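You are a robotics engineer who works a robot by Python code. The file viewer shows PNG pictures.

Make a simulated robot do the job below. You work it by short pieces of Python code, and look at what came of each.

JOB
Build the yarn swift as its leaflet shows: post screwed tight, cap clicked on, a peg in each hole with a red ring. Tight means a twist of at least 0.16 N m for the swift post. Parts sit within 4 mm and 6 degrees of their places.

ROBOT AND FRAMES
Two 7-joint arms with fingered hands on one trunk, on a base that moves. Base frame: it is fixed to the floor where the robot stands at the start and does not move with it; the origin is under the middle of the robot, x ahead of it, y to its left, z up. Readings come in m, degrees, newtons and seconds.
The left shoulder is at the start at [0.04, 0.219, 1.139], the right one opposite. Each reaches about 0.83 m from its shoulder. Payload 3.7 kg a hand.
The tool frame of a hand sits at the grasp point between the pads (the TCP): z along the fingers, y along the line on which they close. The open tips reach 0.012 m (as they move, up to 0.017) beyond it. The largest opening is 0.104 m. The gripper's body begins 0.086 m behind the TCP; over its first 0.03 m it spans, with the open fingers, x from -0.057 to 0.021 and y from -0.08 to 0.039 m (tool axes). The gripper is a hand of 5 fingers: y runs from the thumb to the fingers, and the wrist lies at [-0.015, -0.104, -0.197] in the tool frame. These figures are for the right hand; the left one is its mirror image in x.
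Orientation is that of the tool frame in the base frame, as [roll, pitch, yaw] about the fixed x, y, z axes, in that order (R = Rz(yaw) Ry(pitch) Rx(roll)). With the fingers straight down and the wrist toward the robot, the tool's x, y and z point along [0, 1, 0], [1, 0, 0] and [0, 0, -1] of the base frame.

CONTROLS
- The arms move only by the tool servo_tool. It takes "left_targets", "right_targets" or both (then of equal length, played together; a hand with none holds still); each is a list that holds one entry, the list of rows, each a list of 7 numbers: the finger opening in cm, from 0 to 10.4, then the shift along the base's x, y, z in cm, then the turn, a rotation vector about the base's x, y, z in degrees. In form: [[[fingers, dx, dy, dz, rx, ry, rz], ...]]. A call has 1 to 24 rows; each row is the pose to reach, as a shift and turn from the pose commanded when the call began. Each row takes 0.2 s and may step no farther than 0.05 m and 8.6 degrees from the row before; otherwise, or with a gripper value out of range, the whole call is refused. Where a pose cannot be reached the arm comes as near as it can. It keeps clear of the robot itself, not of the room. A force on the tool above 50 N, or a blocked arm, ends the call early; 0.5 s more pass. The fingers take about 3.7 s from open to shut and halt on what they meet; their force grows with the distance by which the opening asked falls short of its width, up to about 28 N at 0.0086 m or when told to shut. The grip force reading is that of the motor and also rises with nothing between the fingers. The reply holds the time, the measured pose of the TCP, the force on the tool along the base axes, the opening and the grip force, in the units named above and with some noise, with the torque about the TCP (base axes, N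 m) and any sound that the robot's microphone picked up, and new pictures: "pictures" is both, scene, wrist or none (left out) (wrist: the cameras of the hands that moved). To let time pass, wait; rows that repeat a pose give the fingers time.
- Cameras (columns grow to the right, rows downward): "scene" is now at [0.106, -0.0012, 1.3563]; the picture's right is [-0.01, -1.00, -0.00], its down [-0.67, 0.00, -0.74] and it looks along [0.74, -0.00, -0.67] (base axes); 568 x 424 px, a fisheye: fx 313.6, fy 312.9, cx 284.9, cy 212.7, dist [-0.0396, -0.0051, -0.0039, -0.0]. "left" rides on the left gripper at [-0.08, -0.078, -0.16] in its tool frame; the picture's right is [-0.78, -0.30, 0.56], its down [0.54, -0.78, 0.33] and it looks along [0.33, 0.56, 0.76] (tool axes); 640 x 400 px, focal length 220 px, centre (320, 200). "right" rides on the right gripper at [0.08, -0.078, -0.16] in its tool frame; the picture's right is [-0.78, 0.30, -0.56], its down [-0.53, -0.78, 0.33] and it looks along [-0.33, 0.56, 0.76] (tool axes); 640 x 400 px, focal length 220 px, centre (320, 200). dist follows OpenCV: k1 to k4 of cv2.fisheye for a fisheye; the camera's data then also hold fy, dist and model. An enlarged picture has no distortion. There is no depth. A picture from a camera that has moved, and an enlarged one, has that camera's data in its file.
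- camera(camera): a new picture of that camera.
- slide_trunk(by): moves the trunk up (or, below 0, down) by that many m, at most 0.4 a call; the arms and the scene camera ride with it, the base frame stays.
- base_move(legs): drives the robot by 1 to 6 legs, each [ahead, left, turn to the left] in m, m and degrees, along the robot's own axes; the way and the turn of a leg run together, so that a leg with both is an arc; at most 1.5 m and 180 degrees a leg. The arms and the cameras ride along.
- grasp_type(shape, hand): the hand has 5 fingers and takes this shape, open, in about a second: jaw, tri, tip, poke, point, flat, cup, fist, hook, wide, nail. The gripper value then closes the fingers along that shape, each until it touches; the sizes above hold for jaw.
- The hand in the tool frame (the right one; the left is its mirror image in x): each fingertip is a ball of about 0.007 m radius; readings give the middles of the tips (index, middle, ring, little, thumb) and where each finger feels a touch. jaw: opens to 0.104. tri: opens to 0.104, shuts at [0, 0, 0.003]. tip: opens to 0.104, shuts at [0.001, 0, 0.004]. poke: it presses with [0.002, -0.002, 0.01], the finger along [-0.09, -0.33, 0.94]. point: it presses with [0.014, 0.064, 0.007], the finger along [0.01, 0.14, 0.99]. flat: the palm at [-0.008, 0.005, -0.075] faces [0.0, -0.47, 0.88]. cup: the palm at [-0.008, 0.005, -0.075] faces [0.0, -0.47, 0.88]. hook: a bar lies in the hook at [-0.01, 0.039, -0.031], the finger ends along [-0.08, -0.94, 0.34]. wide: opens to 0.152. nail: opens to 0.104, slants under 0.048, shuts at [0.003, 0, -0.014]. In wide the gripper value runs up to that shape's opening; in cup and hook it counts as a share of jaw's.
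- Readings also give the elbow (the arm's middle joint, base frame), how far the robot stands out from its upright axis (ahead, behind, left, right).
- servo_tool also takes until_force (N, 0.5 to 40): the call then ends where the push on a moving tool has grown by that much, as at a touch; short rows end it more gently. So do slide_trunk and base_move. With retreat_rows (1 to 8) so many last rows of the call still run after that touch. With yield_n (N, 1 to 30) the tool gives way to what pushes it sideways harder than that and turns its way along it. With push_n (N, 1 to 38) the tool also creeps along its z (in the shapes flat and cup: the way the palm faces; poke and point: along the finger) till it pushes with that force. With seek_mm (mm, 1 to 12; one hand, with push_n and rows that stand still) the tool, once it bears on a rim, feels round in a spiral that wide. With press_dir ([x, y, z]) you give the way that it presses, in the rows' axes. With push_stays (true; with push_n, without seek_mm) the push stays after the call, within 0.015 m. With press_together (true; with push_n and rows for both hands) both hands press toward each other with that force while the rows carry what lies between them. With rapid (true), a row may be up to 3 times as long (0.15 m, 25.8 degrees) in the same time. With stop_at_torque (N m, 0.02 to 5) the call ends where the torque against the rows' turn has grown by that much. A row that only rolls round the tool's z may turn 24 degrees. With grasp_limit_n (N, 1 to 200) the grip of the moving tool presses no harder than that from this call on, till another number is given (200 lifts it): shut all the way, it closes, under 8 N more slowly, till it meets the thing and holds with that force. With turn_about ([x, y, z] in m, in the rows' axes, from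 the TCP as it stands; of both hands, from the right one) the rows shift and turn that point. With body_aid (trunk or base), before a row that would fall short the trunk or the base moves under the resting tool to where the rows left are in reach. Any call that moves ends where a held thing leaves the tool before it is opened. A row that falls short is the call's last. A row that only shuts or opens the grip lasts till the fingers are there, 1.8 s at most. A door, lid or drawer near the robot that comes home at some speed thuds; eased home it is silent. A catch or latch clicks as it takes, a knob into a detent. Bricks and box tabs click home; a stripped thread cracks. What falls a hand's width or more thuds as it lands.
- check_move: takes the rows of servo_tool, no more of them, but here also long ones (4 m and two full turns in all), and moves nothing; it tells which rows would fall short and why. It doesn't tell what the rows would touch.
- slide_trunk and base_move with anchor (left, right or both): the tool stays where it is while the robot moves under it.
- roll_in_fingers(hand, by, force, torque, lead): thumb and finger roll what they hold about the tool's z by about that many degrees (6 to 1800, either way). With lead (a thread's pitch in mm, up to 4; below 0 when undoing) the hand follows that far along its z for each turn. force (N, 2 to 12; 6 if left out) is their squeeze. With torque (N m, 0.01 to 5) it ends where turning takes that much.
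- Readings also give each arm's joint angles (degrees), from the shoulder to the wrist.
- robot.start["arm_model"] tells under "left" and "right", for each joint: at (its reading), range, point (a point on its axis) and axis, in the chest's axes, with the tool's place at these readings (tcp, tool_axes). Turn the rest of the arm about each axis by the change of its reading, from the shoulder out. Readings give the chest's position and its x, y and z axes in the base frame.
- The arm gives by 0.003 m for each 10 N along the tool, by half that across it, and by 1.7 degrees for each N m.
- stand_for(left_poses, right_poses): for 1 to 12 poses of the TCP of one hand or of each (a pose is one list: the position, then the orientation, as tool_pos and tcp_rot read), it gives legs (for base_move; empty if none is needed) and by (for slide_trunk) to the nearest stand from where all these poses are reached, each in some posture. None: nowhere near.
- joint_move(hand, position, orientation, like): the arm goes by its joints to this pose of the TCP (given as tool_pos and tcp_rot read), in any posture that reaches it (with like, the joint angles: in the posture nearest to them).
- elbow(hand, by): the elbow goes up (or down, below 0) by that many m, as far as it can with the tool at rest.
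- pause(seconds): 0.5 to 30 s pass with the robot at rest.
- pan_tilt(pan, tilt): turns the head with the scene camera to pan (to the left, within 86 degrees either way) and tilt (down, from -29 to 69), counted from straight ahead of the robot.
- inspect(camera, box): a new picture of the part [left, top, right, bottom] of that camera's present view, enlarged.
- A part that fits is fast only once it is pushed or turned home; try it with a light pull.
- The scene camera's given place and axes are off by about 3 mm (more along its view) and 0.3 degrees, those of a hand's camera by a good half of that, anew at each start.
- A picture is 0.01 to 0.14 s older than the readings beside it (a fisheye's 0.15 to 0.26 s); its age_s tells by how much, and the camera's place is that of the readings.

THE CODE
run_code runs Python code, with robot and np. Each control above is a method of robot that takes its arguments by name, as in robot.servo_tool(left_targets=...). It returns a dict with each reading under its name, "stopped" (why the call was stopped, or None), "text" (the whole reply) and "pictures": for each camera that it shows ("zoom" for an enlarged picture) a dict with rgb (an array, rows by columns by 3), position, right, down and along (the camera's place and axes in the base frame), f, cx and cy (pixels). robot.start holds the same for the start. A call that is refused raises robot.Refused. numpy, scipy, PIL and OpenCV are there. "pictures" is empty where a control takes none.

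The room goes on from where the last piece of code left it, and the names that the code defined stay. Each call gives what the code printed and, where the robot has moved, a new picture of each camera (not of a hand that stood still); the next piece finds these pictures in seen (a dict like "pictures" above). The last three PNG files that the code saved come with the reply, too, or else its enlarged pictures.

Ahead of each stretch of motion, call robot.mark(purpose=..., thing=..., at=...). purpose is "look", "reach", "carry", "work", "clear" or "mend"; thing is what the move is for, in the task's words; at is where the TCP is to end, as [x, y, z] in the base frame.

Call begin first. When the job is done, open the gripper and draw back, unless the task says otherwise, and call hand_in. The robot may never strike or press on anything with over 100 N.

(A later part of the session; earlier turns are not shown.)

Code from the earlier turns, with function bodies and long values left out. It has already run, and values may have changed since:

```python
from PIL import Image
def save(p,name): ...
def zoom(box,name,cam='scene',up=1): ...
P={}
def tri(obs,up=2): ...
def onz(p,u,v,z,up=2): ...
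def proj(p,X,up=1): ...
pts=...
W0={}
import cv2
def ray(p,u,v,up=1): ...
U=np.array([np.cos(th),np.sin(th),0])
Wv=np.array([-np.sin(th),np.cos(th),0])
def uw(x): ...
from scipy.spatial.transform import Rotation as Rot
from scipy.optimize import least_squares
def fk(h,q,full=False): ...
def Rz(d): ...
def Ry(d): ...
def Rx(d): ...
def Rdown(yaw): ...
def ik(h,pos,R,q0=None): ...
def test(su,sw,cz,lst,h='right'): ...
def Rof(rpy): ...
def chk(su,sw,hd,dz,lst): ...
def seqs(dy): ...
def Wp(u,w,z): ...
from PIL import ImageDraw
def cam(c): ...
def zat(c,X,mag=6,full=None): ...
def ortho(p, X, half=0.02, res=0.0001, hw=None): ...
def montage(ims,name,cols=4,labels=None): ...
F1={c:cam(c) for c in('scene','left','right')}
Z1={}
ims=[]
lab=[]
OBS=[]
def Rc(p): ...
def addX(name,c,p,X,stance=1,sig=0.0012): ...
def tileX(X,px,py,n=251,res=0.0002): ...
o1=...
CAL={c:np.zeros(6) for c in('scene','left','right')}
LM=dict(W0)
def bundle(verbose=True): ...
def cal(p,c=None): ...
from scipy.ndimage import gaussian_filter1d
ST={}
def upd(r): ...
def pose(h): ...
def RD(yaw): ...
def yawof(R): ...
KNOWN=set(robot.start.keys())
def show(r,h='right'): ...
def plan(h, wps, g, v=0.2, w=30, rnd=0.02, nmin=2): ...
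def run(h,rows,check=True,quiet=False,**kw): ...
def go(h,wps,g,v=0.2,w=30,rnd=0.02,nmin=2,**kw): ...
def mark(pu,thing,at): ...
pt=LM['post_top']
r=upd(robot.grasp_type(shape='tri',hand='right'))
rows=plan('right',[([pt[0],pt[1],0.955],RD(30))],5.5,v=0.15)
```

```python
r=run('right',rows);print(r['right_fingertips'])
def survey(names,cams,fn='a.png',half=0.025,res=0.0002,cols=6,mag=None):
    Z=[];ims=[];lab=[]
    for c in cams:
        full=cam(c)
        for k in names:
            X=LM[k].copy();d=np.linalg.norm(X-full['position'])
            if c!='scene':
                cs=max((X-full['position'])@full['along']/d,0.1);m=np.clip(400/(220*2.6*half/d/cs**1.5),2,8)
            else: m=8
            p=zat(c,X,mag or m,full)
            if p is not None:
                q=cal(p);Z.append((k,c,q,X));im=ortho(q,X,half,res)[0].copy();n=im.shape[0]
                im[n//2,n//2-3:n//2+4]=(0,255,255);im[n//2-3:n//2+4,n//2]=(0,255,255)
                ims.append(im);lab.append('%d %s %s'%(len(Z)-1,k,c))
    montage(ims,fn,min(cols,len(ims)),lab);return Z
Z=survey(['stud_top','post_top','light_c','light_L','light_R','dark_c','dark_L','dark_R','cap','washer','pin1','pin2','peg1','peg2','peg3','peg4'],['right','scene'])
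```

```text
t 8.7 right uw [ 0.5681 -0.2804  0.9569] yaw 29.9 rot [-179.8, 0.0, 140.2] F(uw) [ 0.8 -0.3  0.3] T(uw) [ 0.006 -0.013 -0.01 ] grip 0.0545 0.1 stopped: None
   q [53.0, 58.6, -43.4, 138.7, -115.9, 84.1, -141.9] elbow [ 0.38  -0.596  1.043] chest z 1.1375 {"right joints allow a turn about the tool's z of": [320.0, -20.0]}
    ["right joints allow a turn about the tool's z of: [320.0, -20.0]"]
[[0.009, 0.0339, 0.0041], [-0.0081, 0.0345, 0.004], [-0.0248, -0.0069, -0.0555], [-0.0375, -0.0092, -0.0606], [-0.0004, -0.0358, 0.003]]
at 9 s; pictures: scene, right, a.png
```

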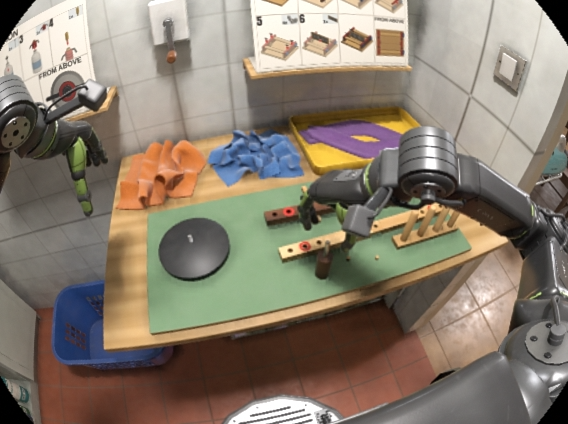

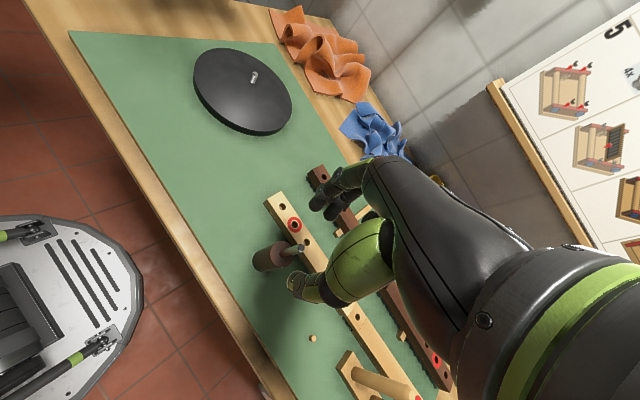

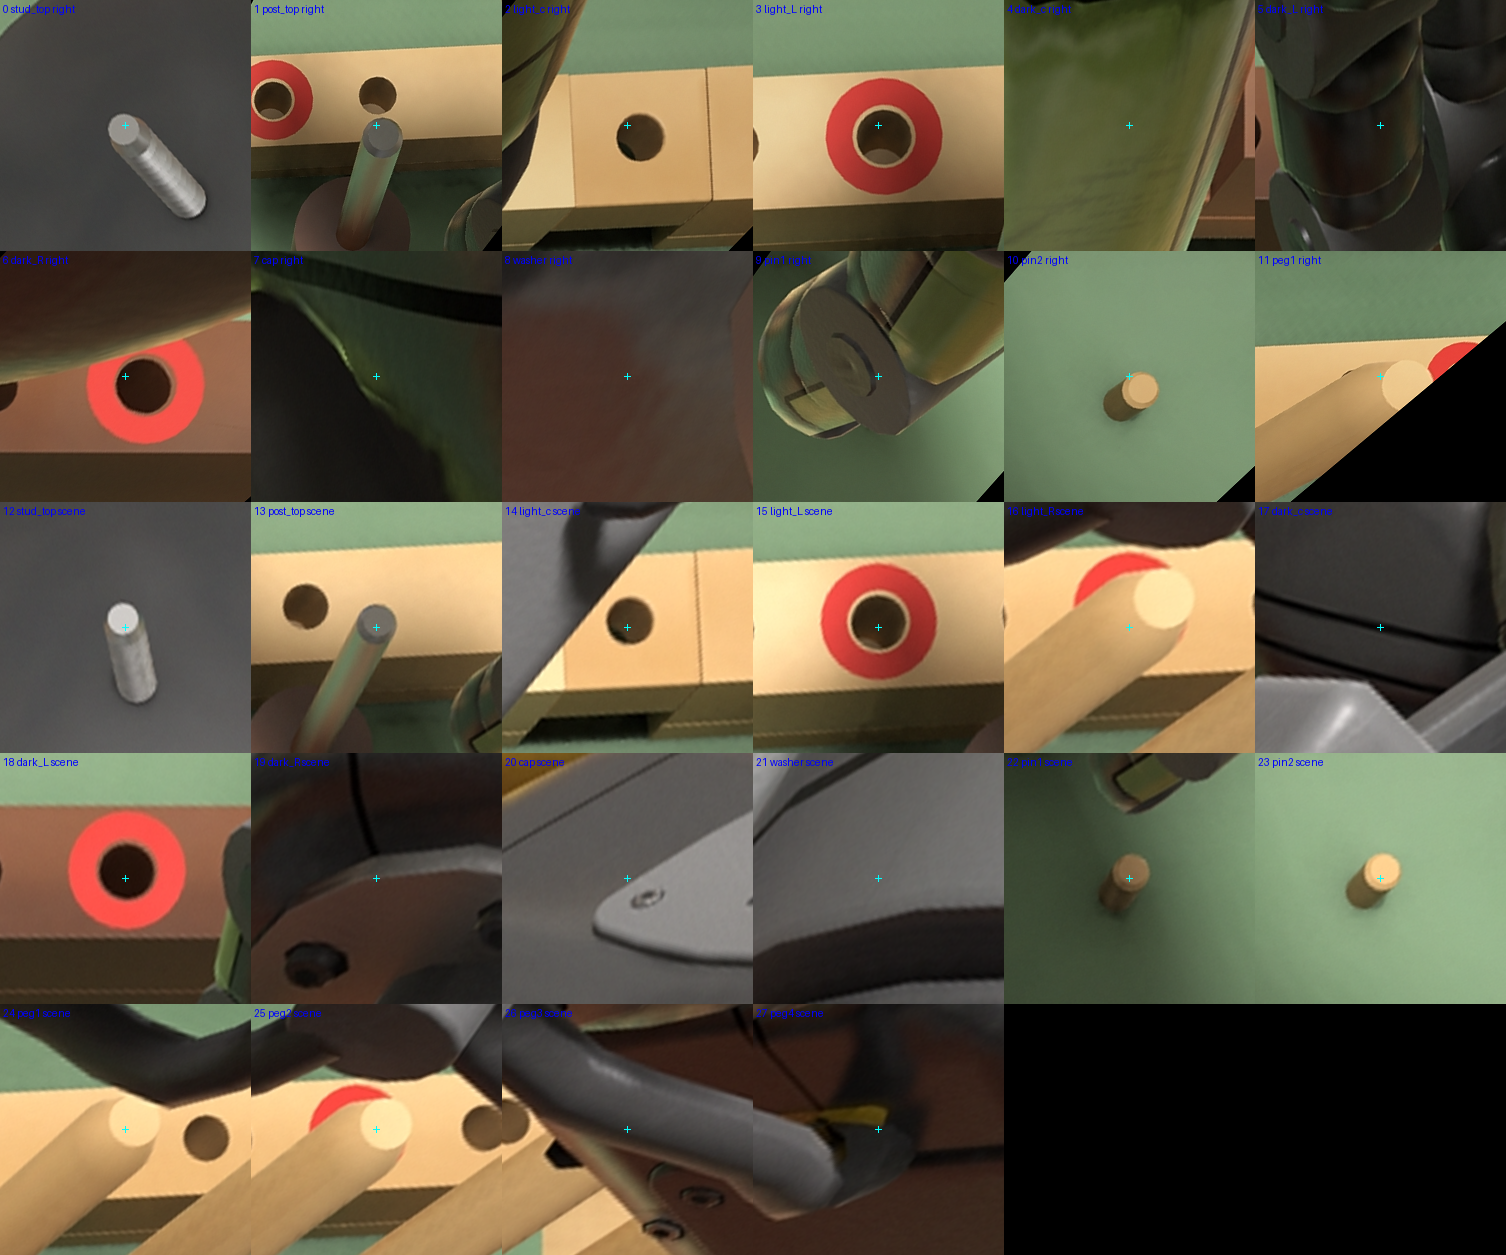

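```python
def addT(Z,d,n=251,res=0.0002,sig=0.0015):
    for i,uv in d.items():
        k,c,q,X=Z[i];Y=tileX(X,*uv,n,res);dd=Rc(q).T@(Y-q['position']);p=q['raw']
        dist=np.linalg.norm(dd)
        OBS.append((k,c,1,np.array(p['position']),Rc(p),dd/dist,np.hypot(sig,0.0003/dist)))
addT(Z,{0:(123.5,129.5),1:(383,135.5),2:(640.5,137.5),3:(884,136.5),6:(145.5,385),10:(1141,388.5),11:(1407,385.5),12:(123,618.5),13:(378,622),14:(630,620.5),15:(879,621.5),18:(127,869.5),22:(1131.5,871),23:(1382.5,871),24:(134.5,1121),25:(386.5,1124)})
bundle()
for z in Z: print(z[1],z[2]['raw']['position'],z[2]['raw']['along']) if z[0] in('stud_top','pin2','cap') else None
print(Z1['stud_top','scene']['position'],Z1['stud_top','scene']['along'])
```

```text
scene [ 0.6504 -1.3696 -1.2193] [-0.119  -0.0127  0.0006] sd [1.6132 1.5087 1.2799]
left [ 0.4896 -3.1772 -0.6117] [-0.0994  0.0692 -0.0959] sd [1.3186 1.3289 2.0293]
right [2.8337 1.3939 2.4847] [0.0122 0.0689 0.1752] sd [1.2244 1.0541 1.5901]
odo [3.0866 1.1345 0.2014] [ 0.0141 -0.0146  0.0147] rms 0.4748200027227705
cap [ 0.7978 -0.3962  0.8517] [2.3 1.2 3.1]
dark_L [ 0.7173 -0.2594  0.8551] [1.5 1.3 2.7]
dark_R [ 0.7134 -0.5824  0.8589] [3.8 2.  3.7]
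dark_c [ 0.7174 -0.4225  0.8456] [1.9 1.1 3. ]
light_L [ 0.6281 -0.2677  0.8458] [1.2 1.2 2.8]
light_R [ 0.6354 -0.5853  0.8546] [10.4  3.7  8.8]
light_c [ 0.6364 -0.4302  0.8453] [1.5 1.  2.8]
lightcorner_b [ 0.612  -0.2182  0.8294] [1.7 1.4 3.2]
lightcorner_t [ 0.6112 -0.2177  0.8463] [1.7 1.3 3.1]
lightcorner_t2 [ 0.6379 -0.2166  0.8461] [1.9 1.4 3.1]
peg1 [ 0.588  -0.4771  0.9287] [2.1 1.4 2.8]
peg2 [ 0.5895 -0.5238  0.9269] [4.  1.9 4. ]
peg3 [ 0.5859 -0.5665  0.9294] [9.5 3.7 7.5]
peg4 [ 0.5912 -0.6174  0.9249] [12.6  5.8  9.4]
pin1 [ 0.5849 -0.3458  0.8345] [1.2 1.  2.8]
pin2 [ 0.5694 -0.4049  0.8344] [1.2 0.9 2.8]
post_sh [ 0.5685 -0.2846  0.889 ] [2.8 1.7 4. ]
post_top [ 0.5693 -0.2848  0.9307] [1.  1.  2.4]
rack_b [ 0.5762 -0.4582  0.8276] [4.3 2.5 5.3]
rack_t [ 0.5737 -0.4521  0.8452] [4.1 2.4 5.1]
stud_bot [ 0.6871 -0.0493  0.8614] [12.8  5.2 16.5]
stud_top [ 0.6878 -0.0485  0.8767] [1.2 1.7 2.5]
washer [ 0.7948 -0.6137  0.8379] [6.9 2.6 5.4]
right [ 0.5188 -0.074   1.117 ] [ 0.6084  0.2101 -0.7653]
right [ 0.5188 -0.074   1.117 ] [ 0.6084  0.2101 -0.7653]
right [ 0.5188 -0.074   1.117 ] [ 0.6084  0.2101 -0.7653]
scene [ 0.3189 -0.0237  1.3476] [ 0.6665  0.058  -0.7432]
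scene [ 0.3189 -0.0237  1.3476] [ 0.6665  0.058  -0.7432]
scene [ 0.3189 -0.0237  1.3476] [ 0.6665  0.058  -0.7432]
[ 0.3191 -0.0239  1.3478] [ 0.6665  0.0582 -0.7432]
at 9 s; pictures: none, as the robot has not moved
```

```python
from scipy.sparse import lil_matrix
BATCH={}
def batches():
    B=[];ids=[]
    for j,o in enumerate(OBS):
        if j not in BATCH:
            BATCH[j]=(o[1],ST['time_s'])
        if BATCH[j] not in B:B.append(BATCH[j])
        ids.append(B.index(BATCH[j]))
    return B,np.array(ids)
for j,o in enumerate(OBS[:-16]):BATCH[j]=(o[1],1.3 if o[2]==0 else 5.1)
EXTRA=[]  # (name, axis vector, value, sigma)
def bundle(verbose=True):
    B,bi=batches();names=sorted({o[0] for o in OBS});idx={n:i for i,n in enumerate(names)};cs=['scene','left','right']
    pri=np.r_[[.002,.002,.004],[.004]*3,[.0013,.0013,.0022],[.0025]*3,[.0013,.0013,.0022],[.0025]*3,.006,.006,.001,.001,.001,.008]
    for c,t in B: pri=np.r_[pri,[.0004]*3,[.004 if (c=='scene' and t<6) else .0012]*3]
    ng=len(pri);ni=np.array([idx[o[0]] for o in OBS]);ci=np.array([cs.index(o[1]) for o in OBS]);s0=np.array([o[2]==0 for o in OBS])
    pos=np.array([o[3] for o in OBS]);Rr=np.array([o[4] for o in OBS]);dd=np.array([o[5] for o in OBS]);sg=np.array([o[6] for o in OBS])*0.55
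    def f(x,res=False):
        g=x[:ng]*pri;X=x[ng:].reshape(-1,3)*1e-3;Y=X[ni].copy();Y[s0]+=np.cross(g[21:24],Y[s0])+g[18:21]
        m=g[:18].reshape(3,6)[ci]+g[24:].reshape(-1,6)[bi]
        e=np.einsum('nji,nj->ni',Rr,Y-pos)-m[:,:3];e=e-np.cross(m[:,3:],e);e/=np.linalg.norm(e,axis=1)[:,None];out=(e-dd)/sg[:,None]
        return out if res else np.r_[out.ravel(),x[:ng],[(X[idx[n]]@a-v)/s for n,a,v,s in EXTRA]]
    s=least_squares(f,np.r_[np.zeros(ng),np.ravel([LM[n] for n in names])*1e3],loss='soft_l1',f_scale=2)
    g=s.x[:ng]*pri;sd=np.sqrt(np.diag(np.linalg.pinv(s.jac.T@s.jac)))
    for i,c in enumerate(cs):
        CAL[c]=g[6*i:6*i+6];print(c,(g[6*i:6*i+3]*1000).round(1),np.degrees(g[6*i+3:6*i+6]).round(2),'sd',((sd[:ng]*pri)[6*i:6*i+3]*1000).round(1))
    print('rms',np.sqrt((f(s.x,True)**2).sum(1).mean()/2))
    for b,m in list(zip(B,g[24:].reshape(-1,6)))[(0 if verbose is True else -3):]:print('  batch',b,(m[:3]*1000).round(1),np.degrees(m[3:]).round(2))
    for n in names:
        LM[n]=s.x[ng:].reshape(-1,3)[idx[n]]*1e-3
        if verbose is True or (verbose and n in verbose):print(n,uw(LM[n]),(sd[ng:].reshape(-1,3)[idx[n]]).round(1))
    for o,e in zip(OBS,f(s.x,True)):
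        if np.linalg.norm(e)>3:print('outlier',o[:3],np.linalg.norm(e))
bundle()
p,R=pose('right')
q=cal(zat('right',p,3));im=Image.fromarray(q['rgb']).resize((1280,800),Image.BICUBIC);d=ImageDraw.Draw(im)
for t in ST['right_fingertips']:
    X=p+R@np.array(t);u,v=proj(q,X,2);rr=2*q['f']*0.007/((X-q['position'])@q['along']);d.ellipse([u-rr,v-rr,u+rr,v+rr],outline=(255,0,0))
im.save('a.png')
```

```text
scene [-0.2 -0.5  1. ] [-0.2  -0.02 -0.14] sd [1.2 1.2 1.4]
left [ 0.7 -0.7 -1.2] [ 0.03  0.14 -0.07] sd [1.1 1.  1.6]
right [1.3 0.7 2.4] [ 0.02 -0.03 -0.  ] sd [1.  0.9 1.4]
rms 0.3762816961868755
  batch ('scene', 5.1) [ 0. -0.  0.] [ 0.08 -0.02 -0.06]
  batch ('left', 5.1) [ 0.1 -0.2 -0.1] [ 0.04  0.04 -0.03]
  batch ('right', 5.1) [-0.2  0.2 -0.6] [-0.04 -0.12  0.  ]
  batch ('scene', 1.3) [-0.  -0.1 -0. ] [-0.04 -0.04  0.02]
  batch ('left', 1.3) [-0.1  0.2  0.1] [-0.03 -0.01  0.01]
  batch ('right', 1.3) [0.2 0.  0.1] [-0.01  0.06  0.  ]
  batch ('right', 8.7) [ 0.1 -0.2  0.6] [ 0.05  0.03 -0.  ]
  batch ('scene', 8.7) [0.  0.1 0.1] [-0.02  0.   -0.01]
cap [ 0.7931 -0.3922  0.8551] [2.3 1.2 2.5]
dark_L [ 0.7135 -0.2572  0.8582] [1.6 1.1 2.2]
dark_R [ 0.7132 -0.579   0.8595] [2.8 1.8 2.8]
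dark_c [ 0.7138 -0.4185  0.8489] [1.9 1.2 2.4]
light_L [ 0.6254 -0.2656  0.8483] [1.4 1.  2.2]
light_R [ 0.6348 -0.5814  0.8564] [6.  2.6 5.3]
light_c [ 0.634  -0.4265  0.8481] [1.6 1.2 2.3]
lightcorner_b [ 0.6103 -0.2166  0.8308] [1.5 1.1 2.4]
lightcorner_t [ 0.6095 -0.2161  0.8476] [1.5 1.1 2.4]
lightcorner_t2 [ 0.636  -0.215   0.8474] [1.6 1.1 2.4]
peg1 [ 0.5875 -0.4741  0.9293] [1.7 1.3 2.2]
peg2 [ 0.5873 -0.5191  0.9295] [2.6 1.6 2.8]
peg3 [ 0.5859 -0.5631  0.9305] [5.6 2.6 4.6]
peg4 [ 0.591  -0.6134  0.9263] [7.3 3.7 5.7]
pin1 [ 0.5827 -0.3431  0.8373] [1.4 1.  2.3]
pin2 [ 0.5677 -0.4017  0.8372] [1.4 1.1 2.3]
post_sh [ 0.5669 -0.2826  0.8906] [1.9 1.2 2.7]
post_top [ 0.5674 -0.2827  0.9323] [1.2 0.9 1.9]
rack_b [ 0.5741 -0.4546  0.8308] [2.7 1.7 3.4]
rack_t [ 0.5717 -0.4485  0.8482] [2.6 1.7 3.3]
stud_bot [ 0.6864 -0.0483  0.8606] [7.3 3.1 9.4]
stud_top [ 0.6848 -0.0481  0.8783] [1.3 1.5 2.1]
washer [ 0.7934 -0.6094  0.8395] [4.4 2.1 3.6]
at 9 s; pictures: a.png
```

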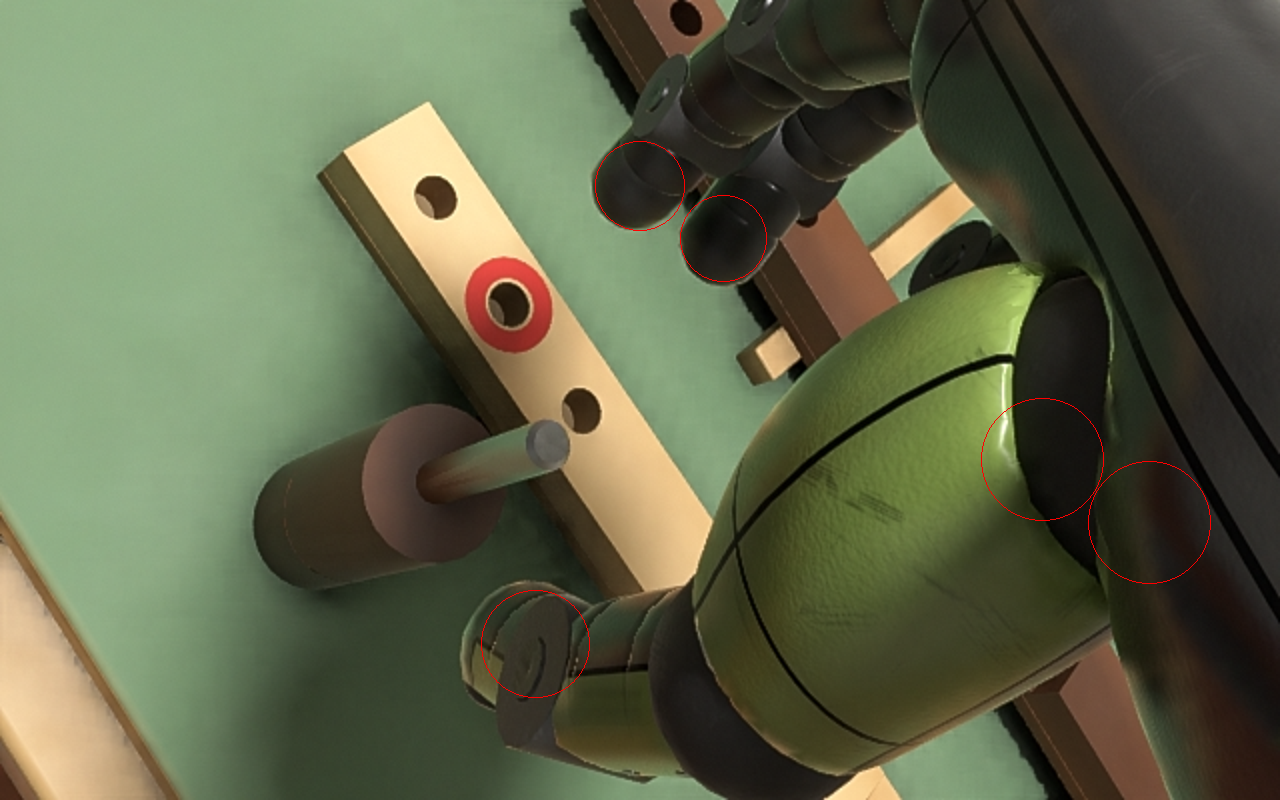

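```python
def addP(name,q,u,v,up=2,sig=0.0015):
    o,d=ray(q,u,v,up);dd=Rc(q).T@d;p=q['raw'];OBS.append((name,q['cam'],1,np.array(p['position']),Rc(p),dd,sig))
for nm,i,uv in [('tipI',0,(638,186)),('tipM',1,(723,241))]:
    X=p+R@np.array(ST['right_fingertips'][i]);LM[nm]=X;addP(nm,q,*uv)
    for a in np.eye(3):EXTRA.append((nm,a,X@a,0.0005))
bundle(['post_top','stud_top','lightcorner_b'])
def circ(C,r,ax=(0,0,1),n=48):
    ax=np.array(ax,float);e1=np.cross(ax,[1,0,0]);e1/=np.linalg.norm(e1);e2=np.cross(ax,e1);t=np.linspace(0,2*np.pi,n,endpoint=False)
    return np.asarray(C)+r*(np.cos(t)[:,None]*e1+np.sin(t)[:,None]*e2)
def overlay(q,sets,fn,up=2,col=(0,255,255)):
    im=Image.fromarray(q['rgb']);im=im.resize((im.width*up,im.height*up),Image.BICUBIC);d=ImageDraw.Draw(im)
    for s in sets:
        for u,v in proj(q,np.atleast_2d(s),up):d.ellipse([u-1.5,v-1.5,u+0.5,v+0.5],fill=col)
    if fn:im.save(fn)
    return np.array(im)
Zv=np.array([0,0,1.]);pt=LM['post_top']
sets=[circ(pt,.003),circ(pt-.042*Zv,.014),circ(pt-.102*Zv,.014)]
qa=cal(zat('right',pt-.05*Zv,6));overlay(qa,sets,'a.png')
qb=cal(zat('scene',pt-.05*Zv,10));overlay(qb,sets,'b.png')
s=LM['stud_top']
qc=cal(zat('right',s-.03*Zv,3.5));overlay(qc,[circ(s,.003),circ(s-.018*Zv,.004),circ(s-.034*Zv,.08),circ(s-.048*Zv,.08)],'c.png');
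```

```text
scene [-0.1 -0.4  1. ] [-0.21 -0.02 -0.14] sd [1.1 1.1 1.4]
left [ 0.8 -0.7 -1.2] [ 0.03  0.14 -0.07] sd [1.1 0.9 1.5]
right [1.3 0.8 2.5] [ 0.01 -0.02 -0.  ] sd [0.6 0.5 1.4]
rms 0.37272019216178853
  batch ('right', 1.3) [0.2 0.  0.1] [-0.01  0.06  0.  ]
  batch ('right', 8.7) [ 0.1 -0.1  0.6] [ 0.05  0.03 -0.  ]
  batch ('scene', 8.7) [0.  0.1 0.1] [-0.02  0.   -0.01]
lightcorner_b [ 0.6103 -0.2168  0.8306] [1.4 0.7 2.2]
post_top [ 0.5674 -0.2829  0.9322] [1.1 0.4 1.6]
stud_top [ 0.6848 -0.0482  0.8781] [1.3 1.2 1.8]
at 9 s; pictures: a.png, b.png, c.png
```

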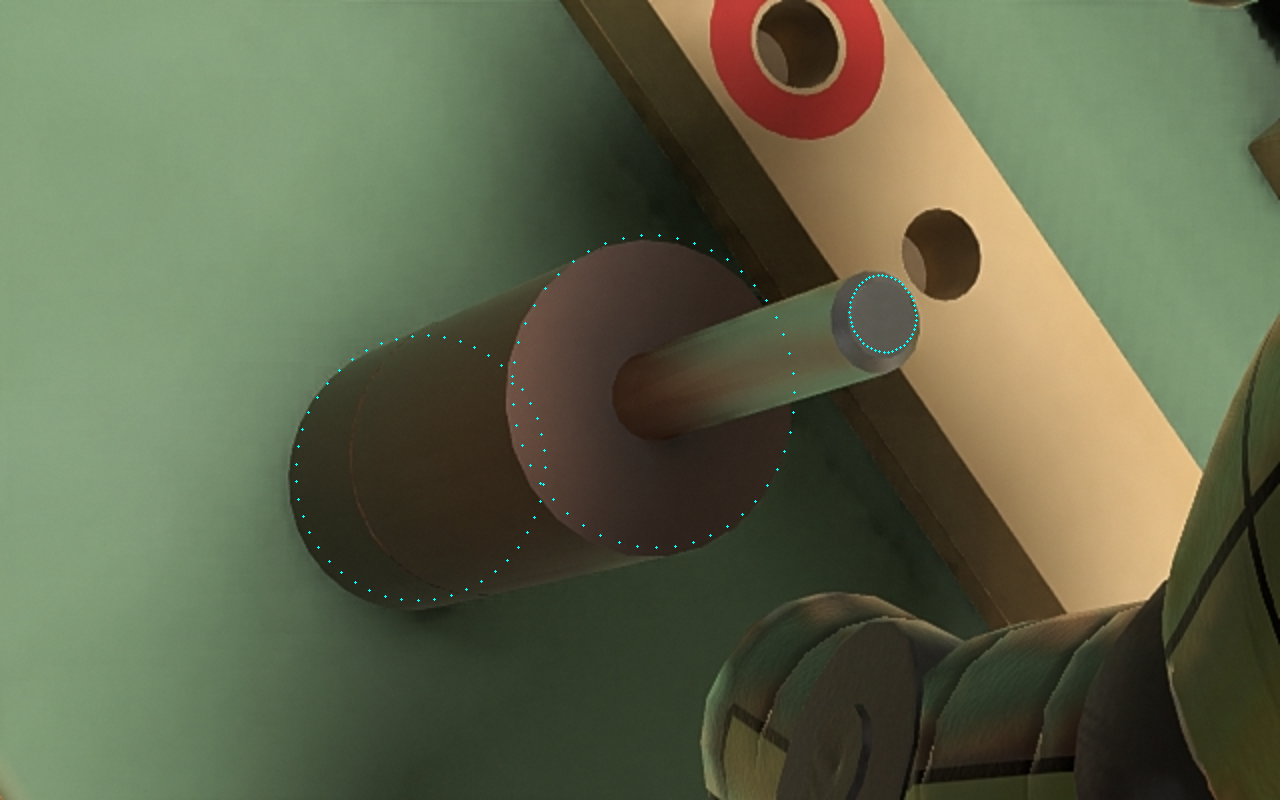

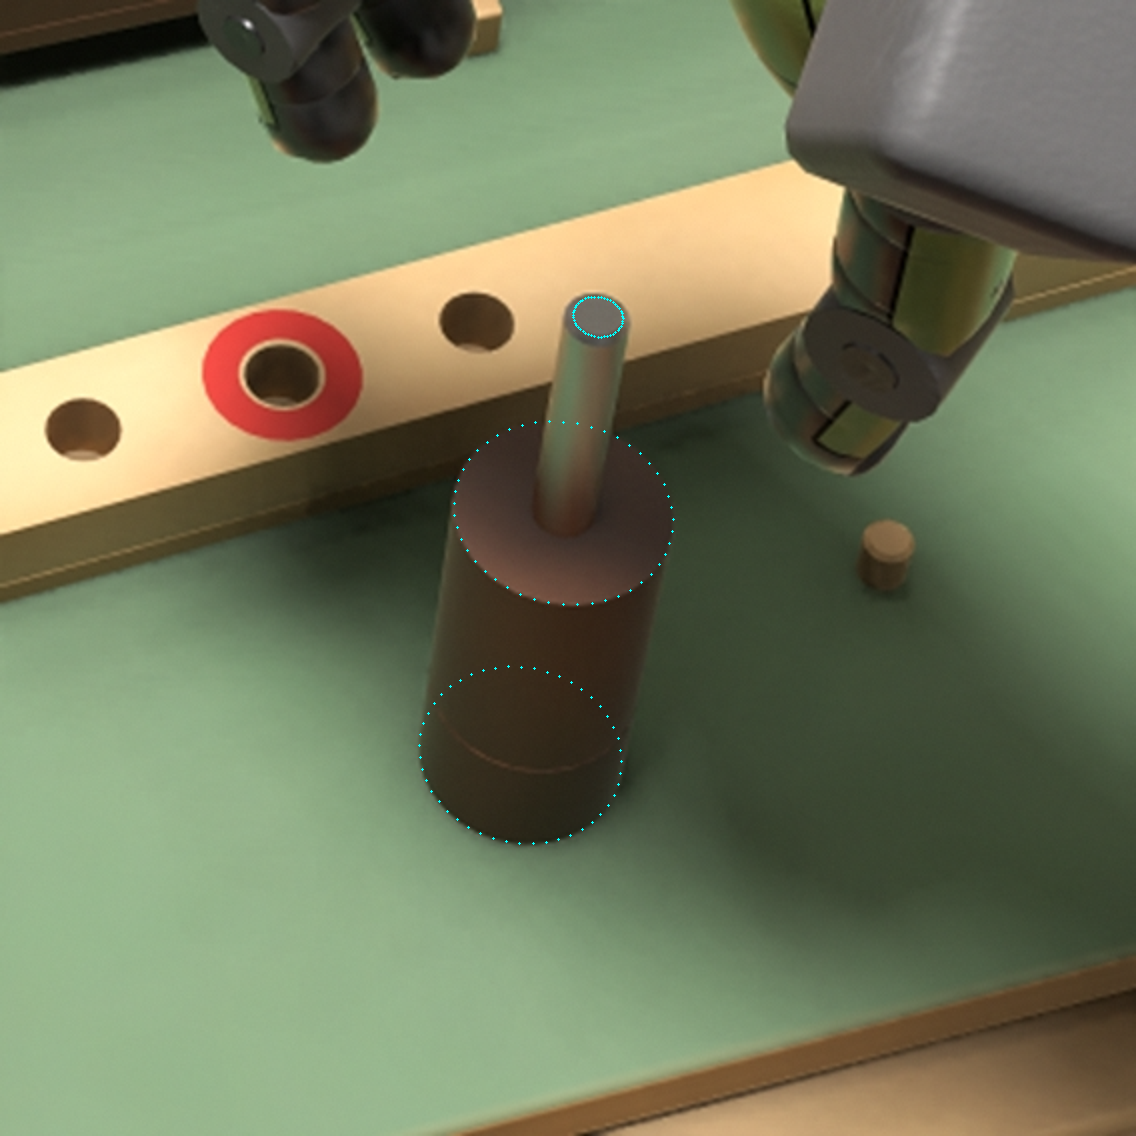

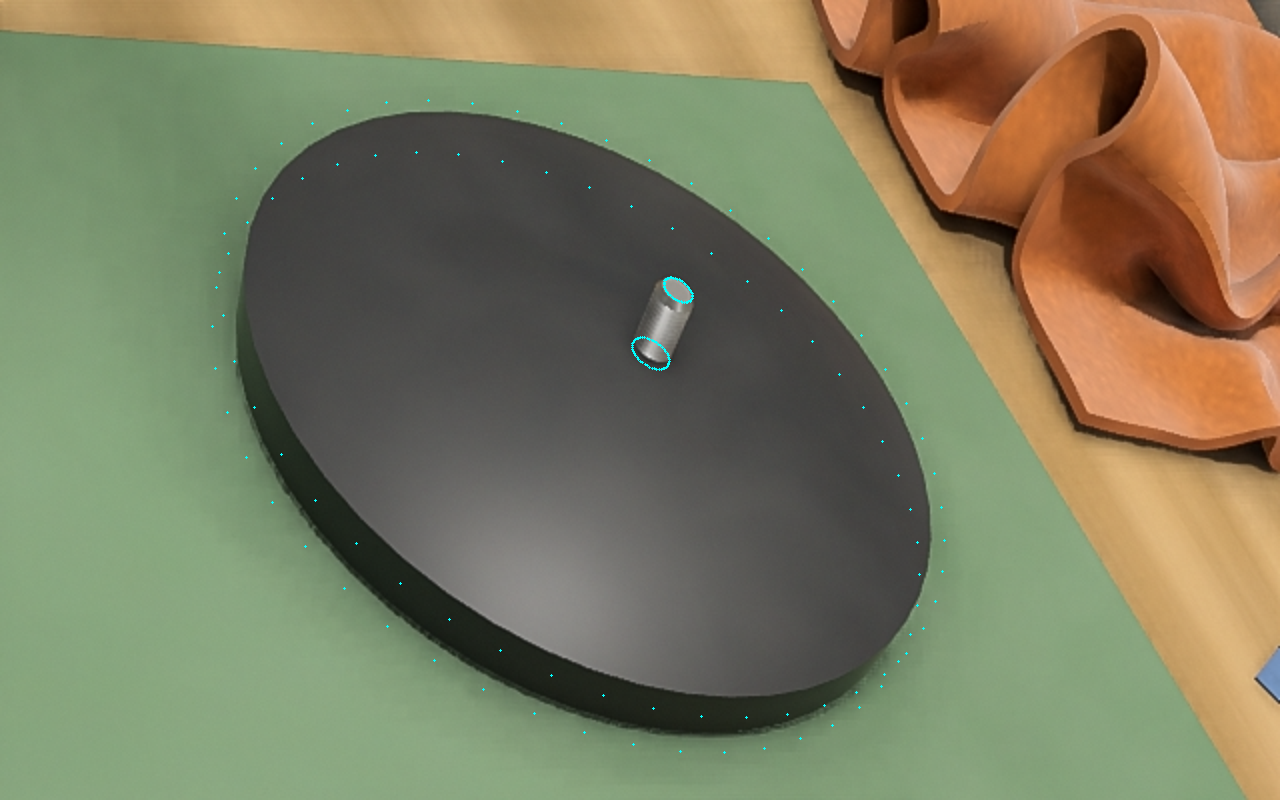

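```python
Rg=RD(30);tg=np.array([pt[0],pt[1],0.878])-Rg[:,1]*0.0008
mark('reach','swift post',tg)
rows=plan('right',[([tg[0],tg[1],0.93],Rg),(tg,Rg)],[5.4,4.8,4.2],v=0.1)
rows.append([1.8]+rows[-1][1:])
r=run('right',rows,grasp_limit_n=20);print(r['right_fingertips'])
```

```text
t 11.5 right uw [ 0.5659 -0.2841  0.8766] yaw 29.9 rot [179.7, 0.0, 140.2] F(uw) [-0.5  0.2 -0.4] T(uw) [-0.012  0.026 -0.02 ] grip 0.024 19.4 stopped: None
   q [39.5, 61.5, -49.0, 137.8, -130.9, 71.6, -143.0] elbow [ 0.346 -0.604  1.02 ] chest z 1.1375 {'right_touch': [[0.0062, 0.0136, 0.0028], [-0.007, 0.0136, 0.0035], None, None, [0.0011, -0.012, 0.002]], "right joints allow a turn about the tool's z of": [50.0, -20.0]}
    ['right_touch: [[0.0062, 0.0136, 0.0028], [-0.007, 0.0136, 0.0035], -, -, [0.0011, -0.012, 0.002]]', "right joints allow a turn about the tool's z of: [50.0, -20.0]"]
[[0.0098, 0.0187, 0.0026], [-0.0085, 0.0186, 0.0022], [-0.0244, -0.007, -0.059], [-0.0357, -0.0072, -0.0651], [0.001, -0.0158, 0.0017]]
at 11 s; pictures: scene, right
```

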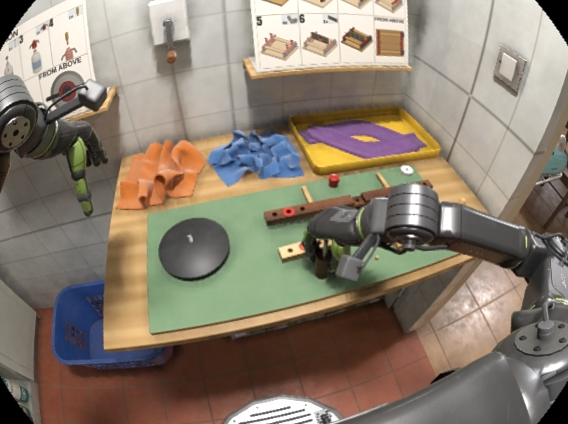

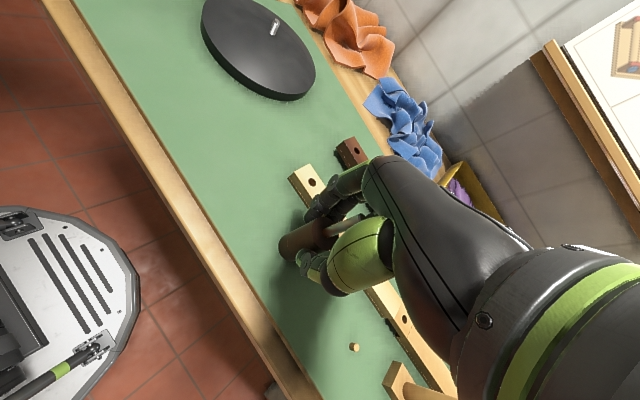

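```python
CMD={'right':pose('right'),'left':pose('left')}
def plan(h,wps,g,v=0.2,w=30,rnd=0.02,nmin=3):
    p,R=CMD[h];Ps=[p];Rs=[R]
    for a,b in wps:Ps.append(np.array(a,float));Rs.append(Rs[-1] if b is None else b)
    X=np.array([np.r_[a-p,Rot.from_matrix(b@R.T).as_rotvec(degrees=True)] for a,b in zip(Ps,Rs)])
    D=np.diff(X,axis=0);T=np.r_[0,np.cumsum(np.maximum(np.maximum(np.linalg.norm(D[:,:3],axis=1)/v,np.linalg.norm(D[:,3:],axis=1)/w),1e-4))]
    tt=np.linspace(0,T[-1],600);Y=np.array([np.interp(tt,T,X[:,i]) for i in range(6)]).T
    if len(wps)>1 and rnd>0:
        Yp=np.vstack([2*Y[0]-Y[:0:-1],Y,2*Y[-1]-Y[-2::-1]]);Y=gaussian_filter1d(Yp,min(rnd/np.max(v)/tt[1],140),axis=0)[599:1199]
    ta=min(0.3,T[-1]*0.6);tb=min(0.8,T[-1]*1.4);Tt=T[-1]+(ta+tb)/2;n=max(nmin,int(np.ceil(Tt/0.2)))
    s=np.linspace(0,1,1001);sm=lambda x:(1-np.cos(np.pi*np.clip(x,0,1)))/2
    vel=np.minimum(sm(s*Tt/ta),sm((1-s)*Tt/tb));c=np.cumsum(vel);c/=c[-1]
    ss=np.interp(np.arange(1,n+1)/n,s,c)*T[-1]
    Z=np.array([np.interp(ss,tt,Y[:,i]) for i in range(6)]).T;Z[-1]=X[-1]
    gs=np.interp(ss,T,g) if np.ndim(g) else [g]*n
    return [[float(gg),*map(float,z[:3]*100),*map(float,z[3:])] for gg,z in zip(gs,Z)]
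def setcmd(h,rows,r,kw):
    if r['stopped'] or any(k in kw for k in('push_n','yield_n','seek_mm')):CMD[h]=pose(h)
    else:
        p,R=CMD[h];l=np.array(rows[-1]);dR=Rot.from_rotvec(l[4:],degrees=True).as_matrix();a=np.array(kw.get('turn_about',[0,0,0.]))
        CMD[h]=(p+l[1:4]/100+a-dR@a,dR@R)
        pm,Rm=pose(h);print('   meas-cmd',h,(uw(pm-CMD[h][0])*1000).round(1),Rot.from_matrix(Rm@CMD[h][1].T).as_rotvec(degrees=True).round(1))
def run(h,rows,check=True,quiet=False,**kw):
    assert len(rows)<=24,len(rows)
    if check:
        c=robot.check_move(**{h+'_targets':[rows]})
        if 'every row is in reach' not in c['text']: print(c['text']);raise RuntimeError('reach')
    r=upd(robot.servo_tool(**{h+'_targets':[rows]},**kw))
    if not quiet:show(r,h)
    setcmd(h,rows,r,kw)
    return r
def show(r,h='right'):
    p,R=pose(h)
    print('t',r['time_s'],h,'uw',uw(p),'yaw %.1f'%yawof(R),'rot',r[h+'_tcp_rot'],'F(uw)',uw(np.array(r[h+'_force'])).round(1),'T(uw)',uw(np.array(r[h+'_torque'])).round(3),'grip',r[h+'_grip_width'],r[h+'_gripper_force'],'stopped:',r['stopped'])
    print('   q',r[h+'_joint angles'],'elbow',uw(np.array(r[h+'_elbow'])).round(3),'chest z',r['chest position'][2])
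    ex=[l for l in r['text'].split('\n') if l.split(':')[0] not in KNOWN]
    if ex:print('   ',ex)
def go(h,wps,g,v=0.2,w=30,rnd=0.02,nmin=3,**kw):return run(h,plan(h,wps,g,v,w,rnd,nmin),**kw)
qa=cal(zat('right',pt-.045*Zv,4));overlay(qa,sets,'a.png')
qb=cal(zat('scene',pt-.05*Zv,10));overlay(qb,sets,'b.png')
Z=survey(['stud_top','light_c','pin2','cap','washer','dark_c','dark_L'],['right','scene','left'],'c.png')
```

```text
at 11 s; pictures: a.png, b.png, c.png
```

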